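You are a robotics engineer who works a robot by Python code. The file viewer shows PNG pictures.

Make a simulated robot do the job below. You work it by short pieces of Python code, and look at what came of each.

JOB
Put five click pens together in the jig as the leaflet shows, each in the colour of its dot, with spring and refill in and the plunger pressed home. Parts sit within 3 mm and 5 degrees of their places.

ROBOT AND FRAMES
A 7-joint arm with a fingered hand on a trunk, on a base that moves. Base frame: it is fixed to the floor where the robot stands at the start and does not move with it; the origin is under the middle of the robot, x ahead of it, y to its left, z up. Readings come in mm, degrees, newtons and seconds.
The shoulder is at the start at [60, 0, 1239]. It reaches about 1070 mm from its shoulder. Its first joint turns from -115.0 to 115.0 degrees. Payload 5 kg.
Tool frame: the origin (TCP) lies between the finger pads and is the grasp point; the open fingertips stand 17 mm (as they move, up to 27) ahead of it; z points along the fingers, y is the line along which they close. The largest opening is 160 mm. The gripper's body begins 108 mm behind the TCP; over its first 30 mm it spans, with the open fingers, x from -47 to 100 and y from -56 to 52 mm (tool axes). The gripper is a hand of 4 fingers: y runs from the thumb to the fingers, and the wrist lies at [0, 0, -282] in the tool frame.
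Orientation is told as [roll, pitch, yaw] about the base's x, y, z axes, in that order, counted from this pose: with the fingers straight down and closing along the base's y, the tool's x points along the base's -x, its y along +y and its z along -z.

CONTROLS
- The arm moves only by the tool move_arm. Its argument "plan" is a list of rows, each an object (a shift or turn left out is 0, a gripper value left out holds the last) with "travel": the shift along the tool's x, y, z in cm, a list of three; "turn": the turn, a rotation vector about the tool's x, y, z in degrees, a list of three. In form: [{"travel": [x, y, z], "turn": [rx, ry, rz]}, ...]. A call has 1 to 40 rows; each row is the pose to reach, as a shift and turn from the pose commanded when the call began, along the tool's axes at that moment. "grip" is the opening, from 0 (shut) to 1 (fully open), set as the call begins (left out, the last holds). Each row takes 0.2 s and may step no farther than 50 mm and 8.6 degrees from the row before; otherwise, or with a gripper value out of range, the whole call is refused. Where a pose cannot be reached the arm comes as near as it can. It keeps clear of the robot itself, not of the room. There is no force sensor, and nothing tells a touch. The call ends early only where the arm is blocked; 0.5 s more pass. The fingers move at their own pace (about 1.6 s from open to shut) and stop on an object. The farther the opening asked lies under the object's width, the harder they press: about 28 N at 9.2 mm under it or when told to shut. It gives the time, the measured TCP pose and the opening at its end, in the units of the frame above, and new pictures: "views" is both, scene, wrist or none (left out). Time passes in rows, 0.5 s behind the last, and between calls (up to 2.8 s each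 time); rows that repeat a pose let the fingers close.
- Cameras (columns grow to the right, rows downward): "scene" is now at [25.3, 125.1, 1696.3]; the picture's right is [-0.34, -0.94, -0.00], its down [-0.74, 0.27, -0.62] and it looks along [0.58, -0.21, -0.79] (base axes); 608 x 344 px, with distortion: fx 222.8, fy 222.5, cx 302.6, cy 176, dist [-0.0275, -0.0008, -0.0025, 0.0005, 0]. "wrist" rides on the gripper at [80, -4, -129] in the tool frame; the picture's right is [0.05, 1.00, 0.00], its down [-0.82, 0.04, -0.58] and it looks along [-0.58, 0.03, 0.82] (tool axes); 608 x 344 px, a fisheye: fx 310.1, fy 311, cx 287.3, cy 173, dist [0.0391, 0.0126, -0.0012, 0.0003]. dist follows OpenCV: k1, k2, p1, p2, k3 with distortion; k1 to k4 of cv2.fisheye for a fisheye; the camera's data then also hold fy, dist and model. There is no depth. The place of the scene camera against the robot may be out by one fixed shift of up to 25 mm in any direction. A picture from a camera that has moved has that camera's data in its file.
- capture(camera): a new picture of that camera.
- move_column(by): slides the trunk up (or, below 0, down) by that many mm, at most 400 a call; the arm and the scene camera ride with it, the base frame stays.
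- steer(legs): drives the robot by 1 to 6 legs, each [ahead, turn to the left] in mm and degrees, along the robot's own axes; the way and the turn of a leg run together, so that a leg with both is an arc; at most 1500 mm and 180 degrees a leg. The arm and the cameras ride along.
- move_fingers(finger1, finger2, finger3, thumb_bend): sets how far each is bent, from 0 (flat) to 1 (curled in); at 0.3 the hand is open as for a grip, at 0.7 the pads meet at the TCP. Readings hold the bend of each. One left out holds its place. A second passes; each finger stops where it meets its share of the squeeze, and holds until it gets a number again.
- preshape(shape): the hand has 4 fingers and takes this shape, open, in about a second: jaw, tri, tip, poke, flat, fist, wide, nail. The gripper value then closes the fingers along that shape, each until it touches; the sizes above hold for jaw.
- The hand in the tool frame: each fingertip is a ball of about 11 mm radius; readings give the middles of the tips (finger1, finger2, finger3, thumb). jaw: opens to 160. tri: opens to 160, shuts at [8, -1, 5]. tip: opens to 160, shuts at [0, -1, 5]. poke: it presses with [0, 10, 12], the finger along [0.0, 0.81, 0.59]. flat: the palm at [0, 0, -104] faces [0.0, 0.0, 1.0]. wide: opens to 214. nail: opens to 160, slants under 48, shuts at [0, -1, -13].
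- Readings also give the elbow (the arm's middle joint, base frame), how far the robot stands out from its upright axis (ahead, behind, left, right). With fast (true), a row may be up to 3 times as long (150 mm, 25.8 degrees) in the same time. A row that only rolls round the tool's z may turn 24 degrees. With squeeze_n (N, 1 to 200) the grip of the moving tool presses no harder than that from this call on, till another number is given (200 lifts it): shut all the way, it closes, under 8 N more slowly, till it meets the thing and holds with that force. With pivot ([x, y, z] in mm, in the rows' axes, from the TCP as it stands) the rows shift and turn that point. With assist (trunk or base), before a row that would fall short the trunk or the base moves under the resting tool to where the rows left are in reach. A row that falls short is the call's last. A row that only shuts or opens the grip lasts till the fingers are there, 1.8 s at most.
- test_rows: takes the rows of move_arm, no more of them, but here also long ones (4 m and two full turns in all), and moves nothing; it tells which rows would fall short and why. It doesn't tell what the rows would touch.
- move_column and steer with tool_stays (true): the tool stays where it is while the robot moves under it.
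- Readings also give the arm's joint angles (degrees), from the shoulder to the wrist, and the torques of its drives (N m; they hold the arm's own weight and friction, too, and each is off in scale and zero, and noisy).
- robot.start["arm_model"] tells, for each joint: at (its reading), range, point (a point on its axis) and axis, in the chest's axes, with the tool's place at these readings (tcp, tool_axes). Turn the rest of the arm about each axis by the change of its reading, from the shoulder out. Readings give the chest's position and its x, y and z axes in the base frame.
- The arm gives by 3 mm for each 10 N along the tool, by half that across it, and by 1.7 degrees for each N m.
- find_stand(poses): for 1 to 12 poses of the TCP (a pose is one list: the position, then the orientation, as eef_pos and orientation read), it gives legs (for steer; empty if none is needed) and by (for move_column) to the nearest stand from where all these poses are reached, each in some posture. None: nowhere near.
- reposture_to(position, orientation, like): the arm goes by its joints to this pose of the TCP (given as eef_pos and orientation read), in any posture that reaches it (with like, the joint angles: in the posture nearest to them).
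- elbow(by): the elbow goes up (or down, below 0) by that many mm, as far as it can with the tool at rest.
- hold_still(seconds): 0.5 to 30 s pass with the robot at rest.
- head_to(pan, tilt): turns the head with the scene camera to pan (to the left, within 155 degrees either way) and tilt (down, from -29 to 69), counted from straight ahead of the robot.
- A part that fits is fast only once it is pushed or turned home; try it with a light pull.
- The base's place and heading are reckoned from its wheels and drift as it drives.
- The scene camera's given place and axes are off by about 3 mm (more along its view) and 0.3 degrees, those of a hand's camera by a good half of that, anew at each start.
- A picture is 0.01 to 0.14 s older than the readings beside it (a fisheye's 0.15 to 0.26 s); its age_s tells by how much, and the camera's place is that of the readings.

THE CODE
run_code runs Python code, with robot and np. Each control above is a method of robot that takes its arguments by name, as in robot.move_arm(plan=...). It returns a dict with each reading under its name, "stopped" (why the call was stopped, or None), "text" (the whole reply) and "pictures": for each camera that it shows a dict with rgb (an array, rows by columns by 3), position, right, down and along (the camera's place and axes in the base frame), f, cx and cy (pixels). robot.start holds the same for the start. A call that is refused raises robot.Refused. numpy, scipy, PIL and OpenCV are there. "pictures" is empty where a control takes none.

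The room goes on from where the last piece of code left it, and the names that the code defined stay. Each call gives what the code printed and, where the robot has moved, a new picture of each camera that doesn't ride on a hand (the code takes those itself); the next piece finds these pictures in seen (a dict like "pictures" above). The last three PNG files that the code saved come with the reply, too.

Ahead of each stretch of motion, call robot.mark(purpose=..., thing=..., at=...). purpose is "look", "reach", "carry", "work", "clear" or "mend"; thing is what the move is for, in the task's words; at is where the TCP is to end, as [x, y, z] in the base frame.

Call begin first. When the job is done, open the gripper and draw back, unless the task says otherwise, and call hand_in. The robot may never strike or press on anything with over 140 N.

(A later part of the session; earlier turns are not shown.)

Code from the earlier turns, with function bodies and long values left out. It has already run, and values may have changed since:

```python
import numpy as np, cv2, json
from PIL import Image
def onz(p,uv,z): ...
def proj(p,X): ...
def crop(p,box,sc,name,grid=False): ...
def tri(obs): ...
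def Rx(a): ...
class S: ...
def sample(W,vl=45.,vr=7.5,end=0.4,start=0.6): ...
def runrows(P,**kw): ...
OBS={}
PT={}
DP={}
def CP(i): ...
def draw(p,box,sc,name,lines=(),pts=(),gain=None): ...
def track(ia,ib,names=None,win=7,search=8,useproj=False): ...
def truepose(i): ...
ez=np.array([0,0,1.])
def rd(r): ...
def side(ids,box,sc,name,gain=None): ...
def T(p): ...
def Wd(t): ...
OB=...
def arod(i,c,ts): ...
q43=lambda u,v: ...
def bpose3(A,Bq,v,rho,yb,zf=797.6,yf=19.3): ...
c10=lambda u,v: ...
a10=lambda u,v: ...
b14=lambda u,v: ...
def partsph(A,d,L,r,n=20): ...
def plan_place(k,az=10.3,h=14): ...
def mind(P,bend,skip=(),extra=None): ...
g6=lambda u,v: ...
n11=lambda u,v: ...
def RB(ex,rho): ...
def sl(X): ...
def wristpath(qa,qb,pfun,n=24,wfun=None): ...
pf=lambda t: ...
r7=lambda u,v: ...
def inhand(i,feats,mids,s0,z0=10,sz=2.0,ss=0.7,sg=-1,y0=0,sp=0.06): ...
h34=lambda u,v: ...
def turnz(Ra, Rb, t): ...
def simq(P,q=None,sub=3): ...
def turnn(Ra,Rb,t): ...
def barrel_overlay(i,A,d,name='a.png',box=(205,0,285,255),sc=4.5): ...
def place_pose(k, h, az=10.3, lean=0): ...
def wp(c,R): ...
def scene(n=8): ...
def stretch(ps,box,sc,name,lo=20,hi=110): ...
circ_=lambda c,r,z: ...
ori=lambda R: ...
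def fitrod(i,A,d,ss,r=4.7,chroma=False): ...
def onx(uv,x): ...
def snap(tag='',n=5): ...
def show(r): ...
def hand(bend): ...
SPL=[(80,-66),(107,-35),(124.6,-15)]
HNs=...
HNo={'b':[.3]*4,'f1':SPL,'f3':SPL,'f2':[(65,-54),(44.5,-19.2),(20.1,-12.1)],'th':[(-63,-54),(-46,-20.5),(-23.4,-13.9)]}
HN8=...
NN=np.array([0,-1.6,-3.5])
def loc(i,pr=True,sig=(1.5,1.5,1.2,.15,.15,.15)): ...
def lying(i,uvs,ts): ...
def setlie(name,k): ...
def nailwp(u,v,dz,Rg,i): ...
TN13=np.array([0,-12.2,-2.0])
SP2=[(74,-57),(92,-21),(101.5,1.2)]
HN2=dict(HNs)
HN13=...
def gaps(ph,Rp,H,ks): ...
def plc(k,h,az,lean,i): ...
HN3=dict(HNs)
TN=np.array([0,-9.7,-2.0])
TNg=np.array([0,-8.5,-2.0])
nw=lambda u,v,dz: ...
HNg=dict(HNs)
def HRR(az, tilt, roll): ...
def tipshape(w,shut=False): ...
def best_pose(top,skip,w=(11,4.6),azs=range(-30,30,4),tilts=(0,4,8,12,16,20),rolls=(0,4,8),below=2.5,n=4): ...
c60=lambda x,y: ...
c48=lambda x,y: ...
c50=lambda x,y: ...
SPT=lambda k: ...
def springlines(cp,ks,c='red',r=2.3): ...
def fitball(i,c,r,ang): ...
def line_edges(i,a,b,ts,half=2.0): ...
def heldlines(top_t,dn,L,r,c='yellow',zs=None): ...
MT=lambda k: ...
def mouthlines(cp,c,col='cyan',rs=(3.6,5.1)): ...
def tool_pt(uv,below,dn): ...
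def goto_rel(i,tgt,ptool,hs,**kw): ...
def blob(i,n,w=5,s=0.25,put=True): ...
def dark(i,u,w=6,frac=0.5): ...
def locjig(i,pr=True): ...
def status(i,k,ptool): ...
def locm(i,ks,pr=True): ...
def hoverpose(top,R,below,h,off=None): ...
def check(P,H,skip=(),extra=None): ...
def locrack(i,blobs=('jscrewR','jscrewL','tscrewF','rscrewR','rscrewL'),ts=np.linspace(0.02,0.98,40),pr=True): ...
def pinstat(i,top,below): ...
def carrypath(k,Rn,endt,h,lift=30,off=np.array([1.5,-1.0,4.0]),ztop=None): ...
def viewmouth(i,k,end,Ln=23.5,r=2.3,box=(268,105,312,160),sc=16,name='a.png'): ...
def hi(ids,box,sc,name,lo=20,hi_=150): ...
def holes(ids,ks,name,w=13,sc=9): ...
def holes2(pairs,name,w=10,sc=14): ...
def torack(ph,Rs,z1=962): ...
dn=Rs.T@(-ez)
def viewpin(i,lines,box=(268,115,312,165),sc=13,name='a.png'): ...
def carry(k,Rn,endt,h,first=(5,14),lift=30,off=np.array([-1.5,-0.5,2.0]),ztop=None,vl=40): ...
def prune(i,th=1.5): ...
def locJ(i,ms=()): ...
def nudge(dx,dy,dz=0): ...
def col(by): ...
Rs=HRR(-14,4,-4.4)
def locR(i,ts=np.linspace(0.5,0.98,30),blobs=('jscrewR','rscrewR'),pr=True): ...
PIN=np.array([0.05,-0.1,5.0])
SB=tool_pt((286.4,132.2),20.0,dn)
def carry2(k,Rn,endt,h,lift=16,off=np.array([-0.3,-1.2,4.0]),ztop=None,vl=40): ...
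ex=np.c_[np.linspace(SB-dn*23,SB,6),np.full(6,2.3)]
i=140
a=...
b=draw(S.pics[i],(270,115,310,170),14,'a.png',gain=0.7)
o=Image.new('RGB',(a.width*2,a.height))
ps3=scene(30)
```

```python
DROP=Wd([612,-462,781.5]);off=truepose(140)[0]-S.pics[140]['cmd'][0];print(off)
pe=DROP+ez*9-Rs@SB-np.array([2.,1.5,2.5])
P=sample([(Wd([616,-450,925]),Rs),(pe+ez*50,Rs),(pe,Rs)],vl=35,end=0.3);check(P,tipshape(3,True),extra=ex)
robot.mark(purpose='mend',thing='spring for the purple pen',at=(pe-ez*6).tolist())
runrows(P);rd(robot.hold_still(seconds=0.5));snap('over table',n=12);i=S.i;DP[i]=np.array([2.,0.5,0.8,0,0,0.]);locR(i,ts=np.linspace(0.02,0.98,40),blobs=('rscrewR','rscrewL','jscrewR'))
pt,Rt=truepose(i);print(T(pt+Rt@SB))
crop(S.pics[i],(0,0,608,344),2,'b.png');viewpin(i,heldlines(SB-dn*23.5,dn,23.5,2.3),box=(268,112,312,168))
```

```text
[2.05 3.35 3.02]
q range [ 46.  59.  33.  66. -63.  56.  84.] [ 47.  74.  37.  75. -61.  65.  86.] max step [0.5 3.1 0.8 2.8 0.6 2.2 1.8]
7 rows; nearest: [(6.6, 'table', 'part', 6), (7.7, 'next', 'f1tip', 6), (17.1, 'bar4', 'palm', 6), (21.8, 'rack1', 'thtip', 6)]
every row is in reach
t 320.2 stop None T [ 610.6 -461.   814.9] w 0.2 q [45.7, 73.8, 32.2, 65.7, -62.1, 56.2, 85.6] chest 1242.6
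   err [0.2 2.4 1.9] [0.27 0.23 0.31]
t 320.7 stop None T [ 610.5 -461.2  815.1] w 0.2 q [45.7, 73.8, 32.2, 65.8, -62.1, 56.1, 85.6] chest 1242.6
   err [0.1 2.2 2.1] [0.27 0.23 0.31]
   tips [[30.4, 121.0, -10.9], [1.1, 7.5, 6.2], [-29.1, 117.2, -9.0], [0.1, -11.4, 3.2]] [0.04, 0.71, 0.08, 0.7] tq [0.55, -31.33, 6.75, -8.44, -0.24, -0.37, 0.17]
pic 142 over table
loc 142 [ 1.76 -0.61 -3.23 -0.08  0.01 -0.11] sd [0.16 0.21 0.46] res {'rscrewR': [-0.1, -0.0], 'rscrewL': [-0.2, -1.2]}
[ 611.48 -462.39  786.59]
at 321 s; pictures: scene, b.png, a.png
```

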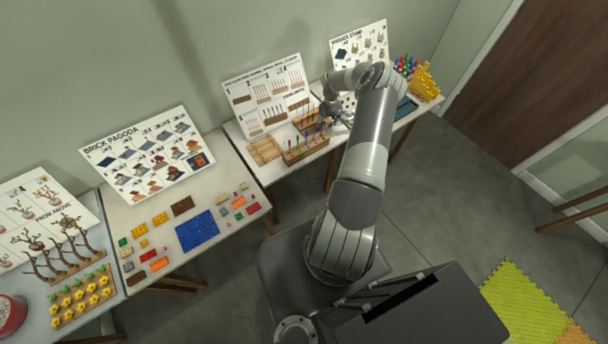

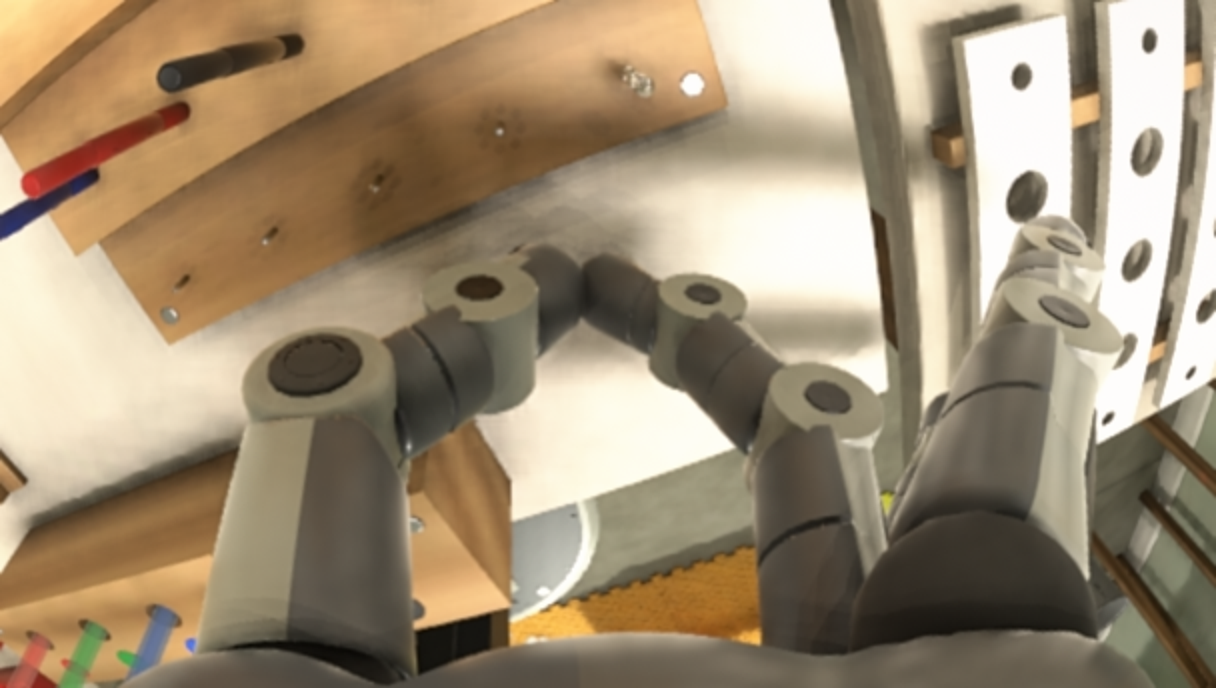

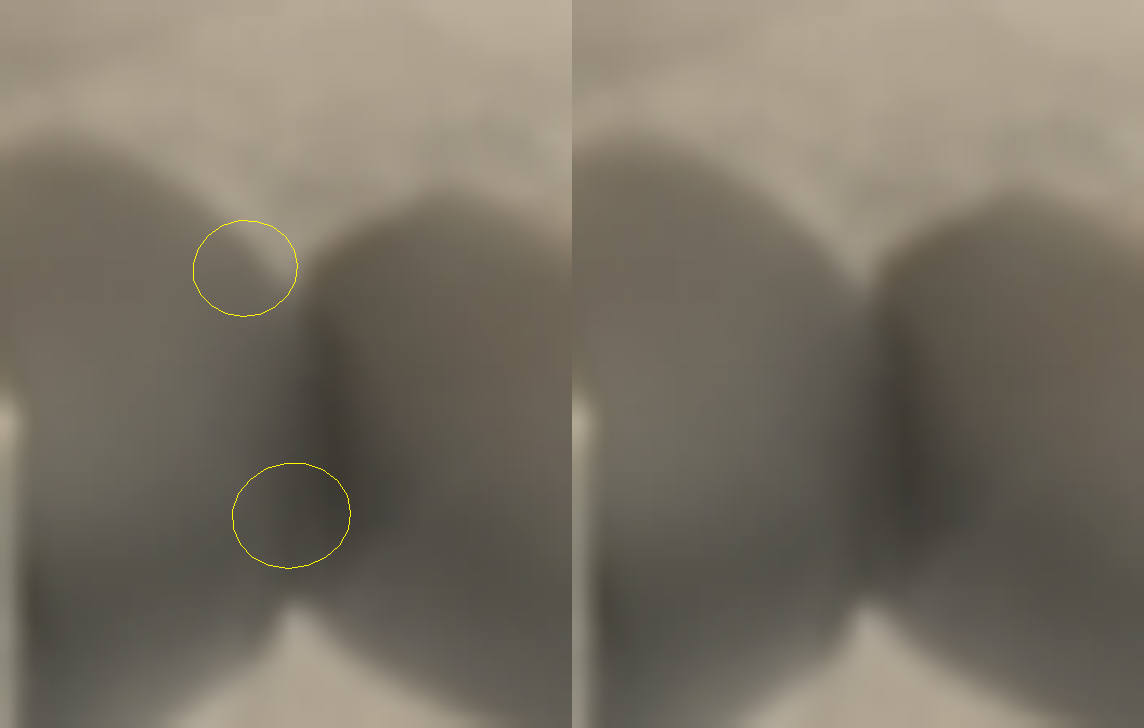

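```python
i=142
print(T(PT['rscrewL']),T(PT['rscrewR']),T(onz(CP(140),[OBS[(140,'rscrewL')][:2]],PT['rscrewL'][2])))
L=[(proj(CP(i),[SPT(k)*[1,1,0]+ez*787.5,SPT(k)*[1,1,0]+ez*798]),'red') for k in range(5)]+[(proj(CP(i),np.linspace(PT['rackFL'],PT['rackFR'],30)),'cyan')]
draw(S.pics[i],(70,20,370,180),4,'a.png',lines=L,pts=[(proj(CP(i),PT[n]),'blue') for n in ('rscrewL','rscrewR')])
L=sum([mouthlines(CP(i),PT['h%d'%k],rs=(7.45,)) for k in range(5)],[])+mouthlines(CP(i),PT['jscrewR'],rs=(2.9,))
draw(S.pics[i],(0,240,240,344),5,'b.png',lines=L)
```

```text
[ 649.02 -335.37  787.93] [ 648.25 -509.37  787.9 ] [[ 649.09 -335.53  787.93]]
at 321 s; pictures: a.png, b.png
```

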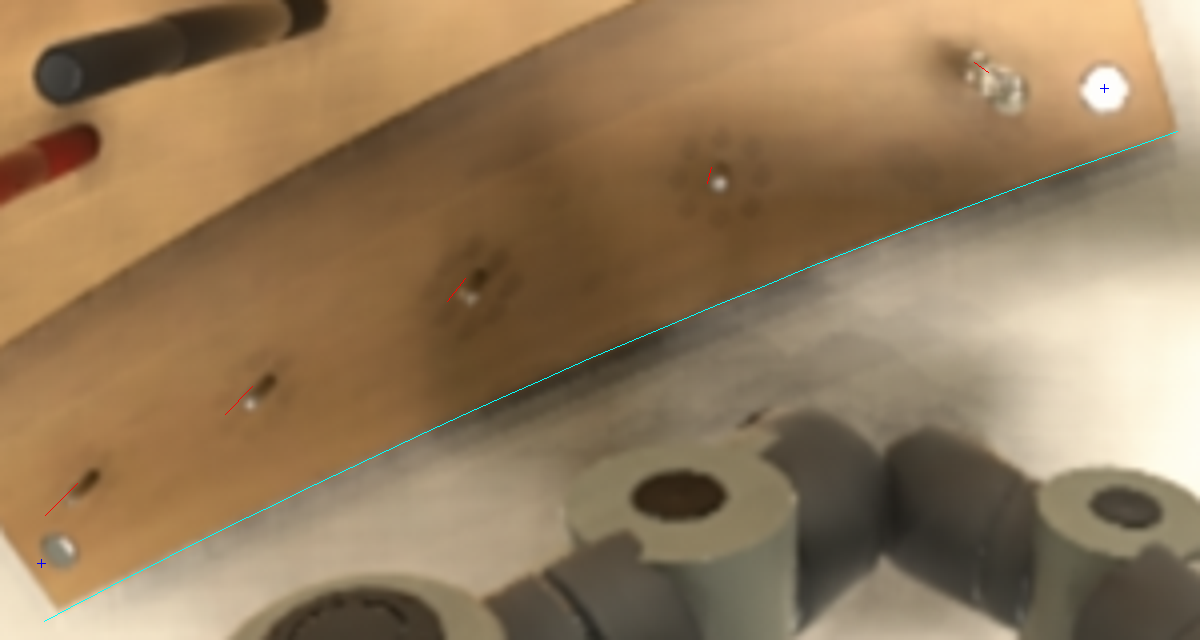

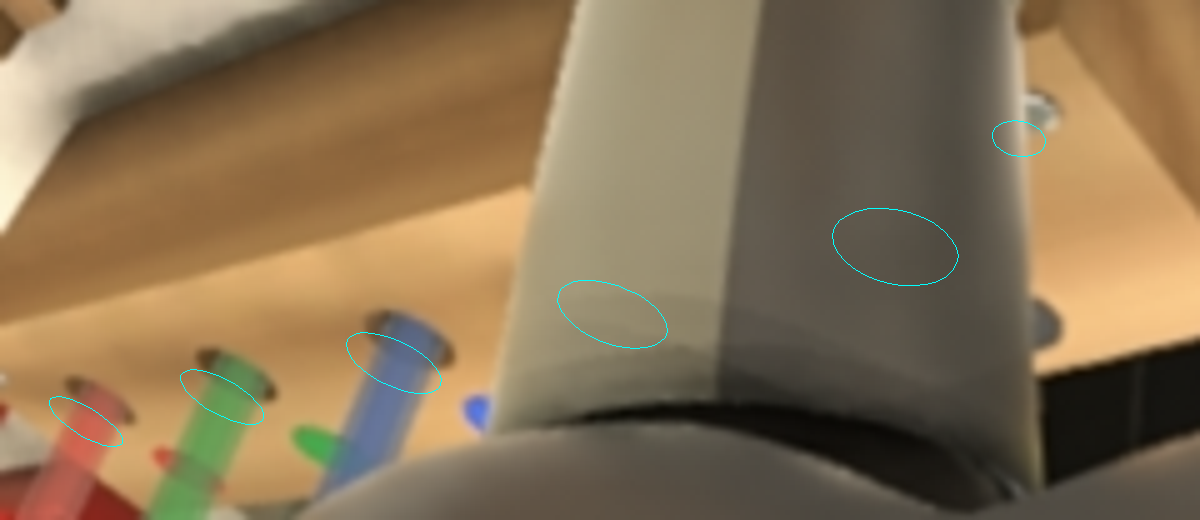

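```python
i=142;OBS[(i,'rscrewL')]=(84.25,157.,0.4);OBS[(i,'jscrewR')]=(206.1,261.5,0.7);DP[i]=np.array([2.,0.5,0.8,0,0,0.]);loc(i,False);locrack(i,blobs=());pt,Rt=truepose(i);h=(pt+Rt@SB)[2]-781.5;print('end above table',h)
assert 6<h<12
col(-(h-2.0));
r=runrows([(S.p,S.R)],grip=10/160,squeeze_n=10);rd(robot.hold_still(seconds=0.7));snap('opened over table',n=12);i=S.i;DP[i]=DP[142].copy()
crop(S.pics[i],(0,0,608,344),2,'b.png');crop(S.pics[i],(240,90,340,190),8,'a.png')
```

```text
loc 142 [ 2.43  0.29  0.95  0.   -0.    0.02] sd [0.17 0.19 0.36] res {'rscrewR': [0.0, 0.0], 'rscrewL': [0.2, 0.3], 'jscrewR': [-0.1, 0.5]}
end above table 9.276255674210347
t 321.4 stop None T [ 609.8 -463.5  807.1] w 0.2 q [46.2, 74.3, 33.4, 65.5, -63.7, 56.7, 86.0] chest 1236.0
   err [-0.2 -0.2  1.4] [0.27 0.23 0.31]
t 322.5 stop None T [ 609.6 -463.4  806.7] w 9.7 q [46.2, 74.3, 33.3, 65.6, -63.7, 56.7, 86.0] chest 1236.1
   err [-0.4 -0.1  1. ] [0.27 0.23 0.31]
t 323.2 stop None T [ 609.6 -463.5  806.7] w 9.7 q [46.2, 74.3, 33.3, 65.6, -63.7, 56.7, 86.0] chest 1236.1
   err [-0.4 -0.2  1. ] [0.27 0.23 0.31]
   tips [[30.5, 125.2, -15.0], [0.4, 14.4, 6.4], [-30.2, 124.0, -14.3], [0.2, -17.8, 4.1]] [0.01, 0.68, 0.02, 0.68] tq [0.6, -31.8, 6.86, -8.92, -0.21, -0.19, 0.25]
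pic 143 opened over table
at 323 s; pictures: scene, b.png, a.png
```

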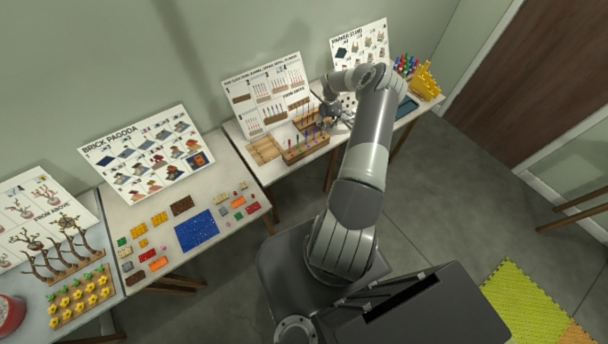

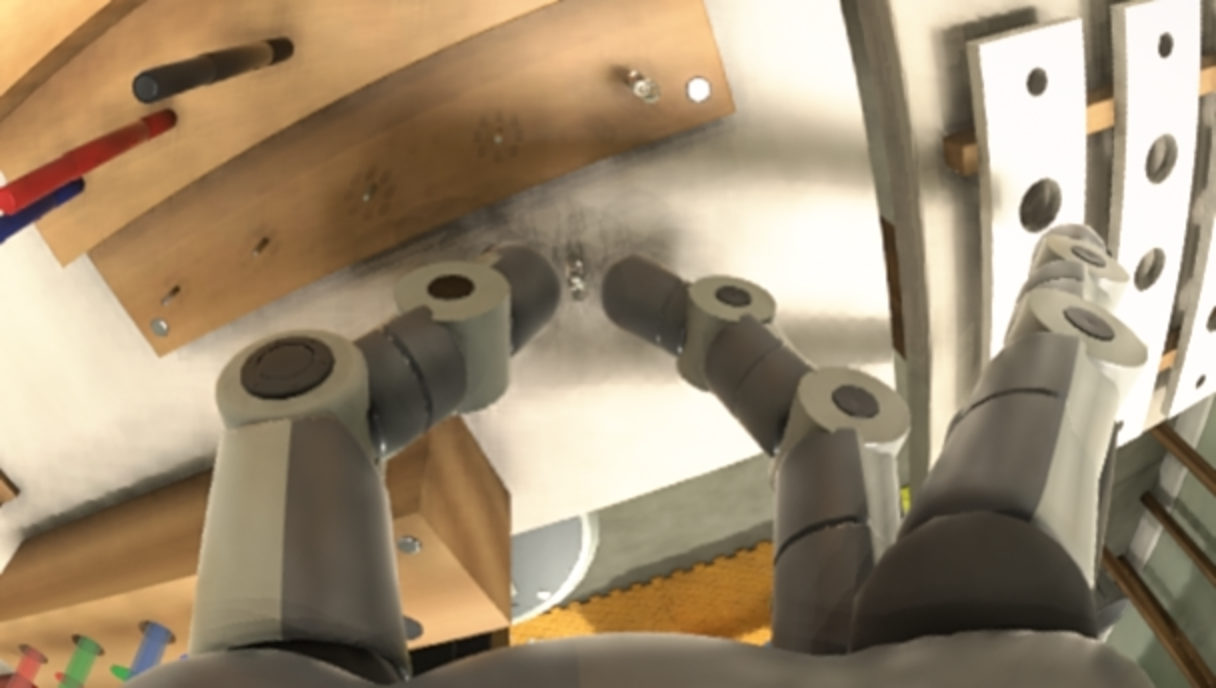

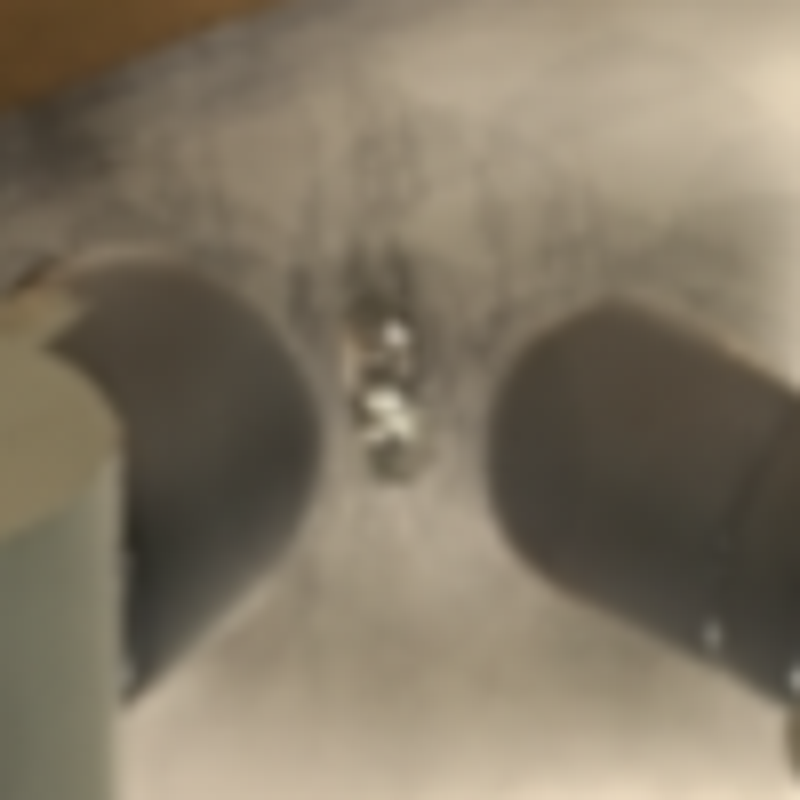

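```python
def locman(i,obs,ts=np.linspace(0.02,0.98,40)):
    for n,u in obs.items(): OBS[(i,n)]=(u[0],u[1],0.5)
    loc(i,False)
    d=np.linalg.norm(PT['rscrewR']-CP(i)['position']);blob(i,'rscrewR',w=int(round(2.9*310/d+3)),s=0.35);locrack(i,blobs=(),ts=ts)
i=143;locman(i,{'rscrewL':(79.5,163),'jscrewR':(204.3,272.2),'rscrewR':(348.7,44.2)})
top=onz(CP(i),[(289.1,146.7)],805)[0];print(T(top),T(onz(CP(i),[(286.8,130)],781.5)[0]));pinstat(i,top,4)
viewpin(i,heldlines(PIN-dn*4,dn,23.5,2.3)+mouthlines(CP(i),top,'red',rs=(2.3,))+mouthlines(CP(i),top-ez*23.5,'red',rs=(2.3,)))
```

```text
loc 143 [ 1.39  0.61  1.37  0.02 -0.01 -0.03] sd [0.16 0.16 0.32] res {'rscrewL': [0.1, 0.3], 'jscrewR': [-0.0, 0.2], 'rscrewR': [0.1, 0.1]}
[ 614.11 -462.25  805.  ] [ 612.88 -462.35  781.5 ]
pinch above wanted 2.7 needed shift tool [ 0.81 -0.72  0.  ]
at 323 s; pictures: a.png
```

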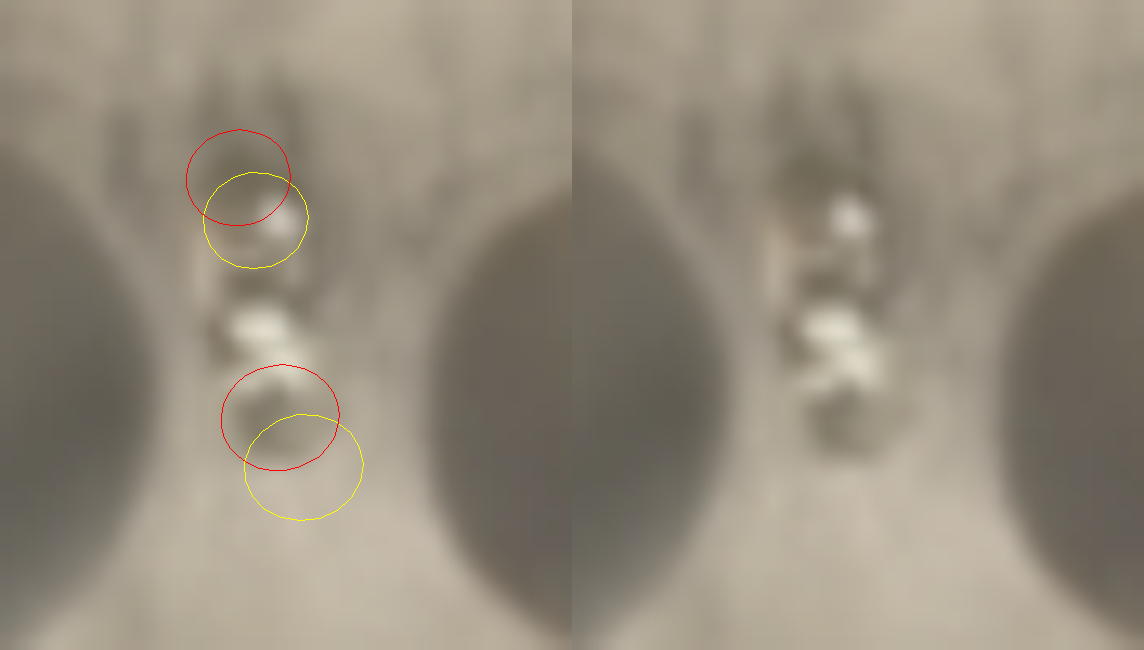

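```python
robot.mark(purpose='reach',thing='spring for the purple pen',at=(S.p-ez*2.7).tolist())
def locman2(i,j,names):
    # carry hand-set marks over from picture j by template shift
    DP[i]=DP[j].copy()
    for n in names:
        u0=np.array(OBS[(j,n)][:2]);u1=u0+proj(CP(i),PT[n])[0]-proj(CP(j),PT[n])[0];u,sc=track(j,u0,i,u1)
        if sc>0.75: OBS[(i,n)]=(u[0],u[1],0.5)
    loc(i,False)
def track(j,u0,i,u1,w=7,s=6,up=4):
    def patch(k,u,w): return cv2.resize(cv2.getRectSubPix(S.pics[k]['rgb'].astype(np.float32),(2*w+1,2*w+1),(float(u[0]),float(u[1]))),None,fx=up,fy=up,interpolation=cv2.INTER_CUBIC)
    m=cv2.matchTemplate(patch(i,u1,w+s),patch(j,u0,w),cv2.TM_CCOEFF_NORMED);y,x=np.unravel_index(m.argmax(),m.shape)
    return np.array(u1)+[x/up-s,y/up-s],m.max()
nudge(0.8,-0.5,-2.7);snap('at standing');i=S.i;locman2(i,143,('rscrewL','jscrewR'));locman(i,{});pinstat(i,top,4)
viewpin(i,heldlines(PIN-dn*4,dn,23.5,2.3)+mouthlines(CP(i),top,'red',rs=(2.3,))+mouthlines(CP(i),top-ez*23.5,'red',rs=(2.3,)))
```

```text
t 323.8 stop None T [ 612.6 -463.4  803.9] w 9.7 q [45.9, 74.8, 33.3, 64.9, -63.7, 56.7, 85.9] chest 1236.1
   err [1.7 0.1 0.9] [0.27 0.23 0.31]
pic 144 at standing
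loc 144 [ 2.11  0.41  0.79  0.03 -0.02 -0.06] sd [0.16 0.16 0.31] res {'rscrewL': [-0.2, 0.1], 'jscrewR': [0.0, -0.0], 'rscrewR': [0.1, 0.1]}
pinch above wanted -0.1 needed shift tool [-0.58 -0.11 -0.05]
at 324 s; pictures: scene, a.png
```

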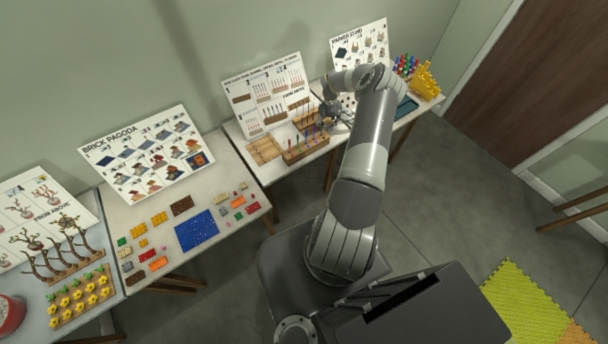

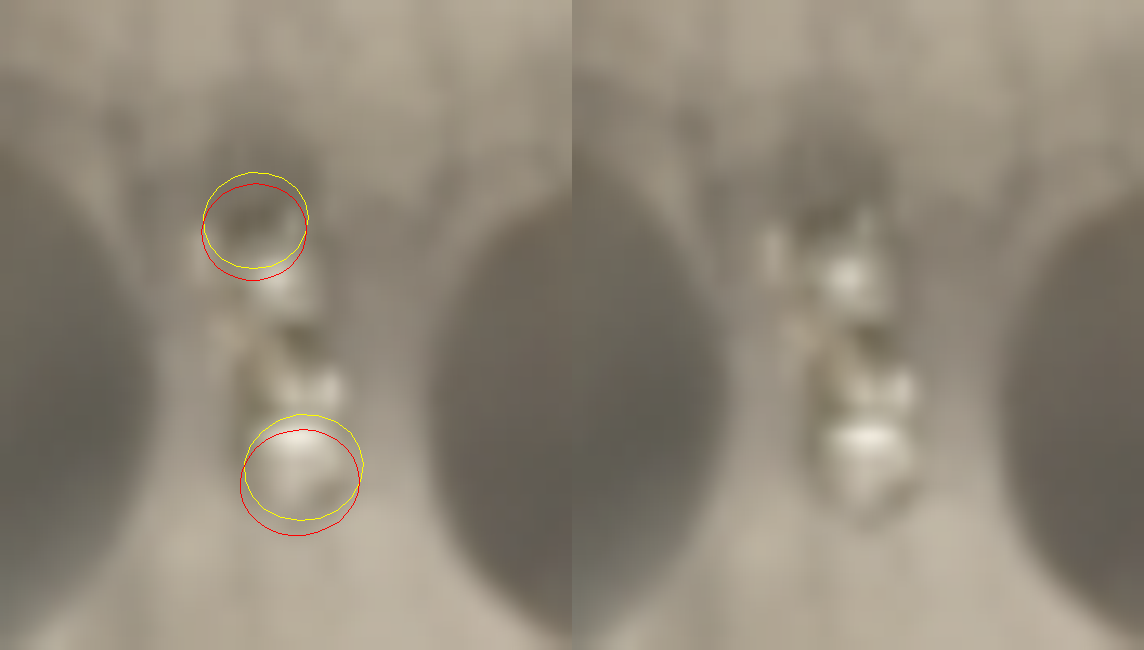

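```python
r=runrows([(S.p,S.R)],grip=3.0/160,squeeze_n=1.5);rd(robot.hold_still(seconds=0.7));snap('standing shut');i=S.i;DP[i]=DP[i-1].copy()
viewpin(i,heldlines(PIN-dn*4,dn,23.5,2.3))
```

```text
t 325.2 stop None T [ 612.4 -463.3  804. ] w 0.0 q [46.0, 74.8, 33.3, 65.0, -63.7, 56.7, 85.9] chest 1236.1
   err [1.5 0.2 1. ] [0.27 0.23 0.31]
t 325.9 stop None T [ 612.4 -463.3  804. ] w 0.0 q [46.0, 74.8, 33.3, 65.0, -63.7, 56.7, 85.9] chest 1236.1
   err [1.5 0.2 1. ] [0.27 0.23 0.31]
   tips [[30.2, 117.5, -8.4], [-0.8, 9.1, 5.5], [-29.5, 118.1, -8.7], [0.6, -11.7, 3.6]] [0.07, 0.7, 0.08, 0.7] tq [0.08, -31.5, 6.5, -8.74, -0.26, -0.34, 0.13]
pic 145 standing shut
at 326 s; pictures: scene, a.png
```

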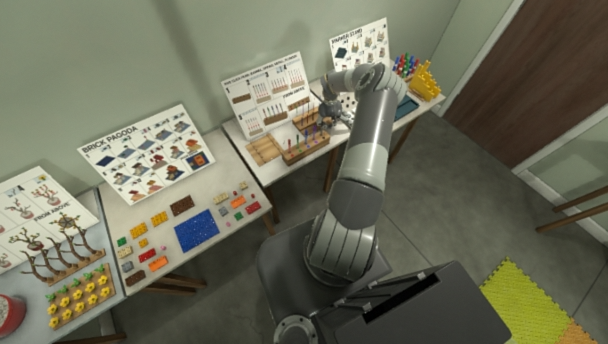

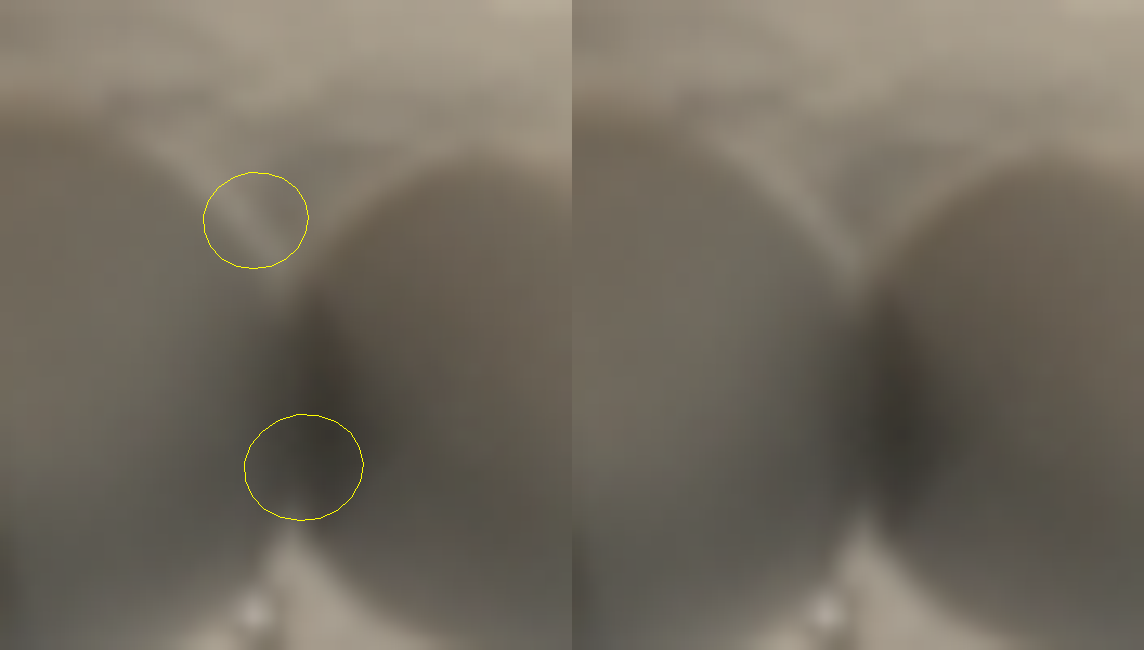

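```python
snap('standing shut avg',n=16);DP[S.i]=DP[145].copy()
side([144,146],(255,105,325,200),8.5,'a.png',gain=0.8)
```

```text
pic 146 standing shut avg
at 326 s; pictures: a.png
```

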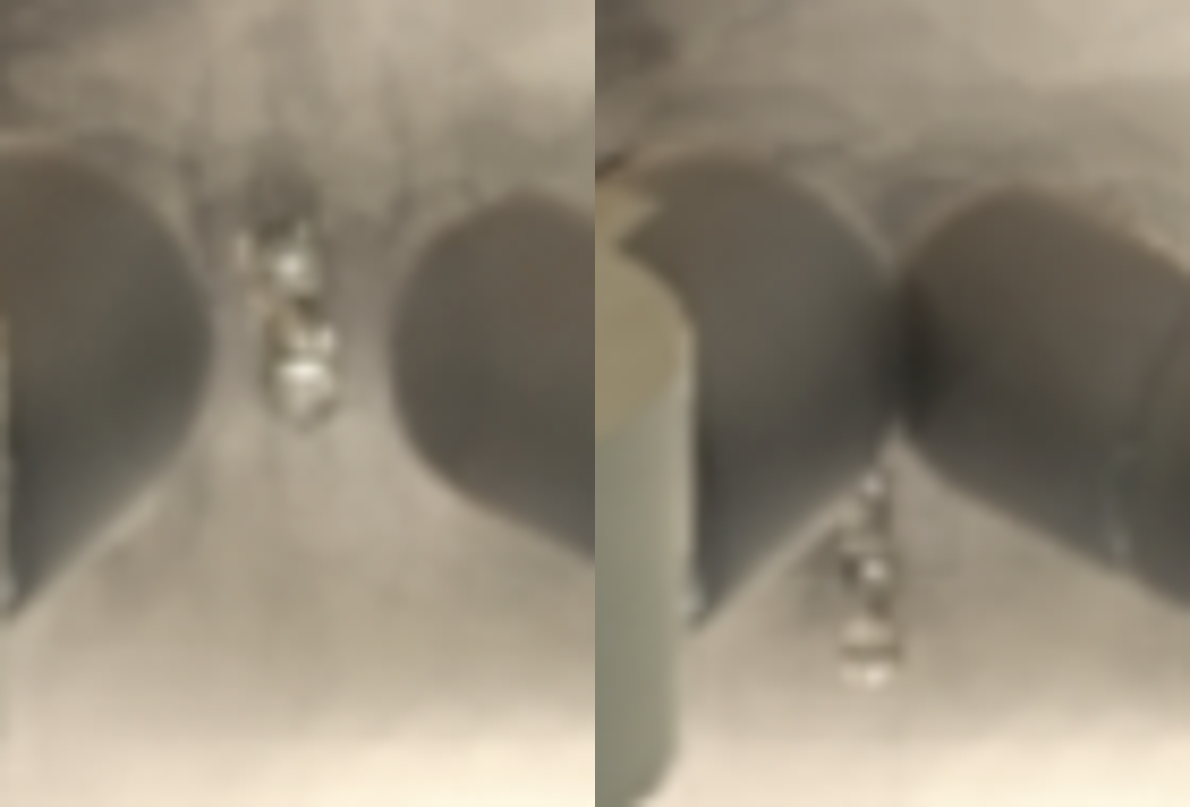

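```python
i=146;locman2(i,144,('rscrewL','jscrewR'));locman(i,{})
F2=onz(CP(i),[(287.0,157.5),(286.6,184.5)],783.8);print(T(F2),np.linalg.norm(F2[0]-F2[1]))
print(HNs,HNo,HN8,HN13,NN,TN,TN13,TNg,sep='\n')
for j in range(52,60): p=S.pics[j];print(j,p['tag'],T(p['eef']).round(1),p['tips'])
for j in (66,67,68,69,70,75,76,77,82,83,84): p=S.pics[j];print(j,p['tag'],T(truepose(j)[0]).round(1),p['tips'])
side([55,56],(220,110,370,230),4,'a.png');side([57,58],(220,110,370,230),4,'b.png')
```

```text
loc 146 [ 2.16  0.44  0.93  0.02 -0.01 -0.05] sd [0.17 0.2  0.46] res {'rscrewL': [-0.1, 0.3], 'rscrewR': [0.1, 0.1]}
[[ 600.23 -456.63  783.8 ]
 [ 582.68 -449.61  783.8 ]] 18.894718520373008
{'b': [0.3, 0.3, 0.3, 0.3], 'f1': [(77, -60), (99, -26), (109.5, -2.6)], 'f3': [(77, -60), (99, -26), (109.5, -2.6)], 'f2': [(59, -52), (34.5, -18.4), (9.5, -12.3)], 'th': [(-59.5, -52.4), (-38.5, -20.4), (-14.7, -14)]}
{'b': [0.3, 0.3, 0.3, 0.3], 'f1': [(80, -66), (107, -35), (124.6, -15)], 'f3': [(80, -66), (107, -35), (124.6, -15)], 'f2': [(65, -54), (44.5, -19.2), (20.1, -12.1)], 'th': [(-63, -54), (-46, -20.5), (-23.4, -13.9)]}
{'b': [0.3, 0.3, 0.3, 0.3], 'f1': [(79, -65), (105, -33), (121, -11.5)], 'f3': [(79, -65), (105, -33), (121, -11.5)], 'f2': [(61, -52.7), (38.5, -18.7), (13.8, -11.8)], 'th': [(-60.5, -52.8), (-40.5, -20.5), (-16.9, -14.5)]}
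{'b': [0.3, 0.3, 0.3, 0.3], 'f1': [(80, -66), (107, -35), (124.6, -15)], 'f3': [(80, -66), (107, -35), (124.6, -15)], 'f2': [(63, -53.3), (41.2, -19), (16.7, -11.8)], 'th': [(-61.7, -53.3), (-43, -20.5), (-19.5, -14.3)]}
[ 0.  -1.6 -3.5]
[ 0.  -9.7 -2. ]
[  0.  -12.2  -2. ]
[ 0.  -8.5 -2. ]
52 over floor barrel [ 147.5 -297.9   73.8] [[29.7, 124.8, -15.1], [-0.1, 89.5, 7.1], [-29.2, 124.4, -14.7], [0.5, -91.8, 3.8]]
53 over floor barrel rest [ 147.2 -297.8   73.8] [[29.7, 124.8, -15.1], [-0.1, 89.5, 7.1], [-29.2, 124.4, -14.7], [0.5, -91.8, 3.8]]
54 nail over floor [ 144.4 -304.4   20.5] [[29.7, 124.8, -15.1], [0.2, 21.3, -11.1], [-29.2, 124.4, -14.7], [0.0, -28.7, -13.8]]
55 nail low [ 141.9 -303.5    5.8] [[30.3, 122.1, -12.8], [0.3, 20.1, -12.1], [-30.4, 124.7, -14.5], [0.0, -23.4, -13.9]]
56 nail shut [ 140.7 -302.3   -0.9] [[29.9, 117.4, -8.6], [-0.3, 9.9, -12.8], [-30.1, 116.9, -7.9], [0.2, -16.2, -15.3]]
57 nail lifted [ 142.1 -301.7   22.8] [[29.5, 110.0, -2.8], [-0.3, 9.5, -12.4], [-30.9, 108.8, -2.4], [-0.4, -15.0, -14.9]]
58 nail lifted rest [ 142.  -301.9   22.7] [[29.5, 110.0, -2.8], [-0.8, 10.0, -12.3], [-30.9, 108.8, -2.4], [-0.1, -14.7, -14.0]]
59 nail trunk up [ 141.7 -303.7  519.2] [[29.5, 110.0, -2.8], [-0.8, 10.0, -12.3], [-30.9, 108.8, -2.4], [-0.1, -14.7, -14.0]]
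66 at red [ 683.4 -112.1  797.6] [[30.4, 121.7, -13.4], [0.1, 13.8, -11.8], [-30.5, 125.5, -15.7], [0.0, -15.8, -14.9]]
67 at red 2 [ 696.7 -111.6  798.5] [[30.4, 121.7, -13.4], [0.1, 13.8, -11.8], [-30.5, 125.5, -15.7], [0.0, -15.8, -14.9]]
68 red rolled [ 676.9 -110.4  806.8] [[30.4, 121.7, -13.4], [0.1, 13.8, -11.8], [-30.5, 125.5, -15.7], [0.2, -17.4, -13.9]]
69 at red 3 [ 692.9 -111.7  795.8] [[30.4, 121.7, -13.4], [0.4, 17.0, -11.8], [-30.5, 125.5, -15.7], [-0.3, -19.3, -15.7]]
70 red shut [ 686.6 -110.4  792.4] [[29.8, 113.0, -5.0], [0.1, 10.4, -12.3], [-30.5, 111.2, -4.6], [0.6, -14.5, -14.8]]
75 hover purple [ 713.1 -113.8  812.2] [[29.7, 123.2, -13.4], [0.0, 18.2, -12.7], [-30.3, 118.5, -9.5], [0.2, -18.9, -14.8]]
76 at purple [ 716.9 -110.2  797.2] [[29.7, 123.2, -13.4], [0.0, 18.2, -12.7], [-30.3, 118.5, -9.5], [0.2, -18.9, -14.8]]
77 purple shut [ 715.5 -109.1  794.4] [[30.9, 112.2, -4.3], [0.3, 9.9, -11.8], [-29.9, 113.3, -4.6], [0.4, -14.8, -14.4]]
82 hover green [ 741.8 -125.7  810.8] [[30.0, 125.0, -15.2], [-0.1, 15.2, -12.2], [-29.4, 123.2, -13.2], [0.6, -15.3, -14.1]]
83 at green [ 742.9 -124.7  796.6] [[30.0, 125.0, -15.2], [-0.1, 15.2, -12.2], [-29.4, 123.2, -13.2], [-0.3, -16.5, -14.4]]
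84 green shut [ 740.7 -125.4  796.6] [[29.9, 113.2, -5.5], [-0.6, 11.0, -11.8], [-30.3, 114.4, -7.5], [0.7, -15.0, -13.9]]
at 326 s; pictures: a.png, b.png
```

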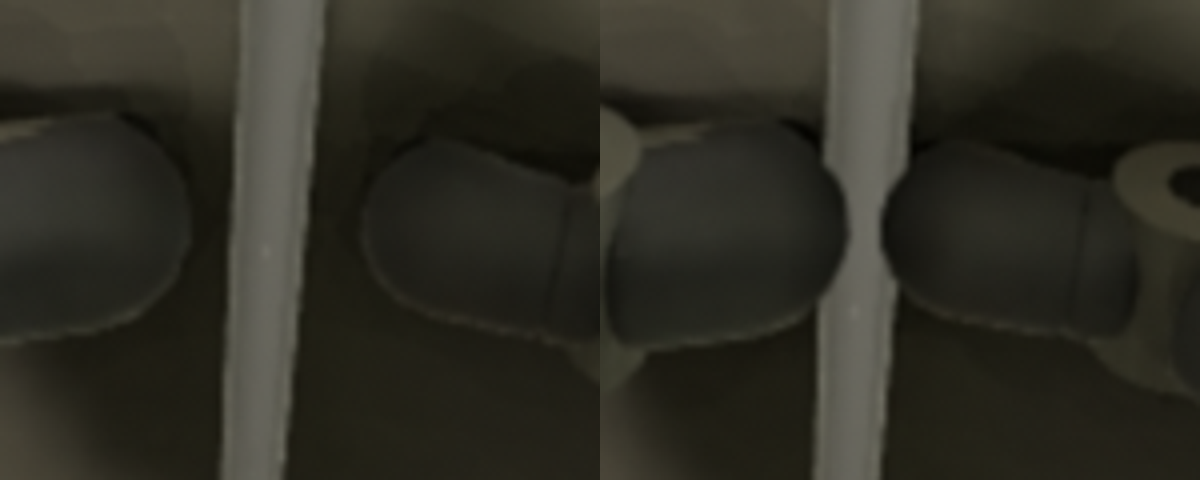

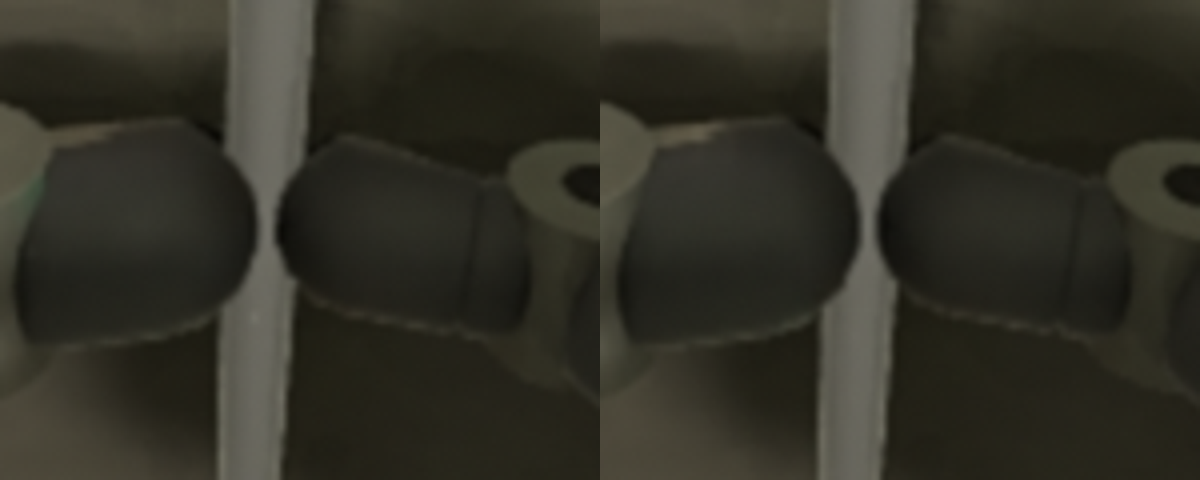

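```python
draw(S.pics[140],(390,0,520,190),5,'a.png');draw(S.pics[143],(400,0,608,250),4,'b.png');draw(S.pics[123],(480,0,608,140),6,'c.png')
u=np.array([[x,y] for x in (500,) for y in (0,)])
for n,f in OB.items():
    if n=='next': print([ (p,round(float(f(np.array([p],float))[0]),1)) for p in ([560,-570,790],[560,-580,790],[560,-590,820],[500,-590,790],[450,-590,790])])
```

```text
[([560, -570, 790], 13.0), ([560, -580, 790], 3.0), ([560, -590, 820], 7.0), ([500, -590, 790], -7.0), ([450, -590, 790], -7.0)]
at 326 s; pictures: a.png, b.png, c.png
```

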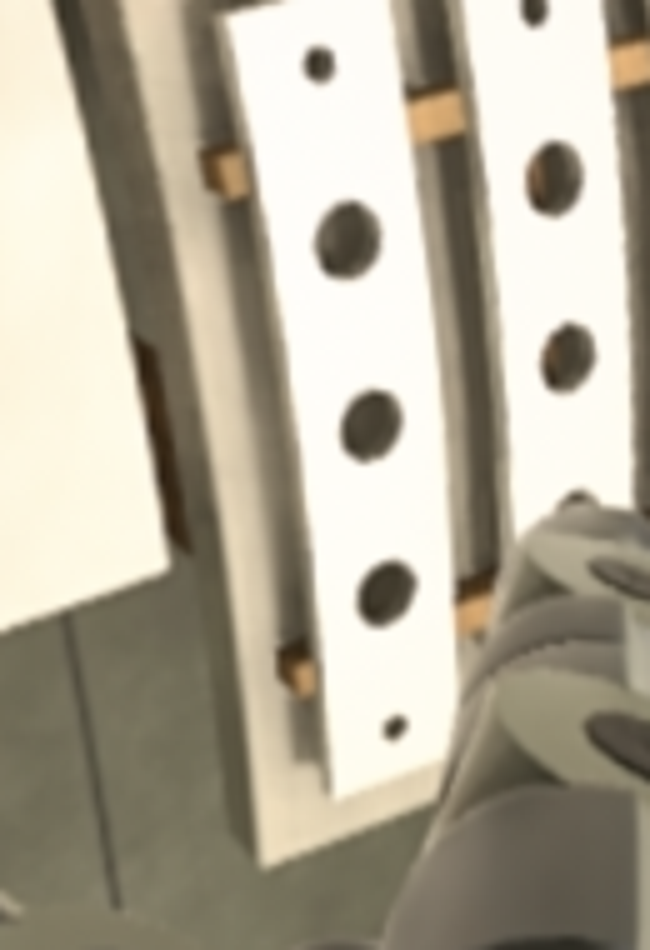

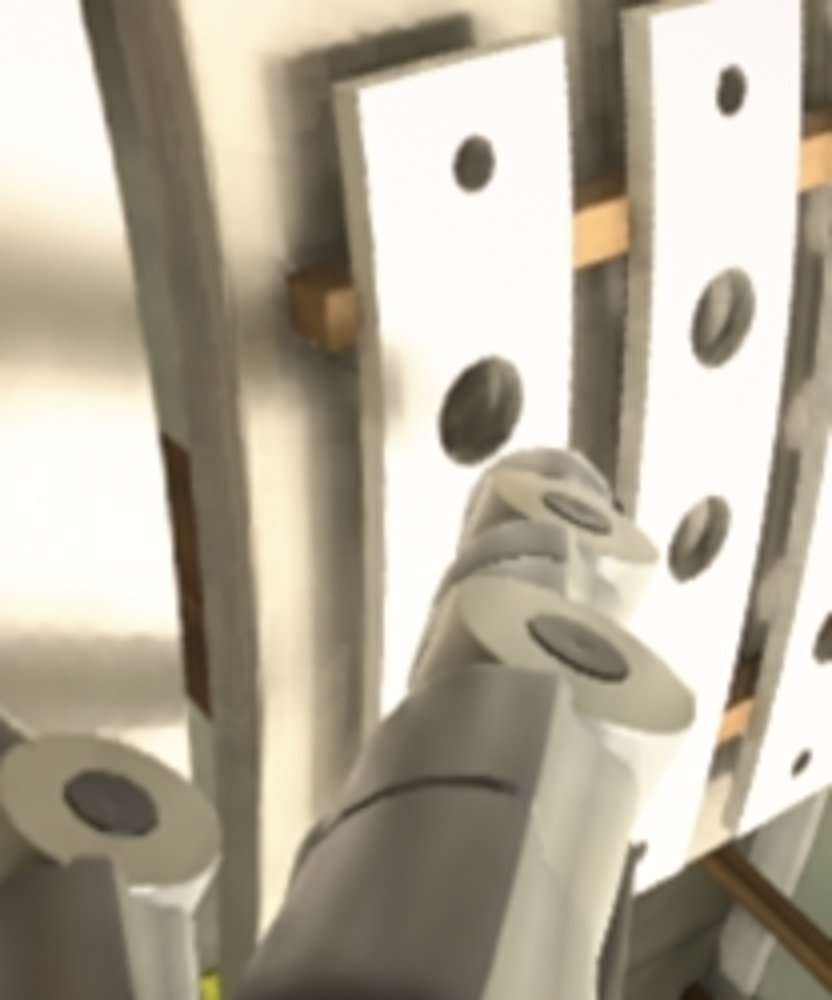

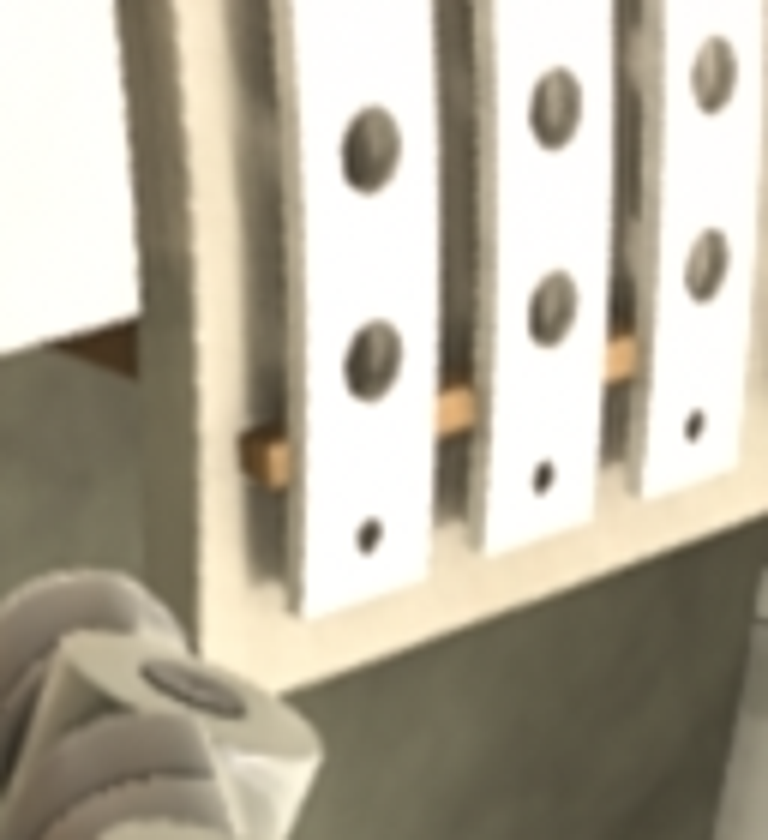

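```python
A=lambda x,y:(390+x/5-.5,y/5-.5);Bp=lambda x,y:(400+x/4-.5,y/4-.5);Cp=lambda x,y:(480+x/6-.5,y/6-.5)
for nm,ob in {'plate far corner':[(140,A(230,14)),(143,Bp(360,92))],'small hole far':[(140,A(319,64)),(143,Bp(474,163))],'rail end top far':[(140,A(219,160)),(143,Bp(322,293))],'plate near corner':[(140,A(334,798)),(123,Cp(307,617))],'rail near':[(140,A(293,662)),(123,Cp(266,448))],'small hole near':[(140,A(395,727)),(123,Cp(370,535))]}.items():
    X,e=tri([(CP(j),u) for j,u in ob]);print(nm,T(X).round(1),e)
print('our corner',T(onz(CP(140),[A(168,570),A(55,5)],781.5)))
for z in (770,781.5,790): print(z,T(onz(CP(140),[A(262,868),A(122,5)],z)).round(1).tolist(),T(onz(CP(143),[Bp(260,900),Bp(178,5)],z)).round(1).tolist())
```

```text
plate far corner [ 640.3 -587.5  798.2] [0.35, 0.35]
small hole far [ 625.5 -606.4  798.5] [0.11, 0.11]
rail end top far [ 608.9 -583.1  788.6] [0.3, 0.3]
plate near corner [ 443.5 -584.9  800.1] [0.14, 0.14]
rail near [ 479.3 -582.9  787.7] [0.38, 0.38]
small hole near [ 456.8 -605.6  798.4] [0.02, 0.02]
our corner [[ 513.62 -554.57  781.5 ]
 [ 649.69 -556.51  781.5 ]]
770 [[404.3, -575.7, 770.0], [643.9, -577.0, 770.0]] [[465.0, -576.5, 770.0], [652.3, -577.4, 770.0]]
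781.5 [[414.4, -570.4, 781.5], [645.7, -571.6, 781.5]] [[479.5, -569.9, 781.5], [654.4, -570.9, 781.5]]
790 [[421.8, -566.5, 790.0], [647.1, -567.7, 790.0]] [[490.1, -565.1, 790.0], [655.9, -566.0, 790.0]]
at 326 s; pictures: none, as the robot has not moved
```

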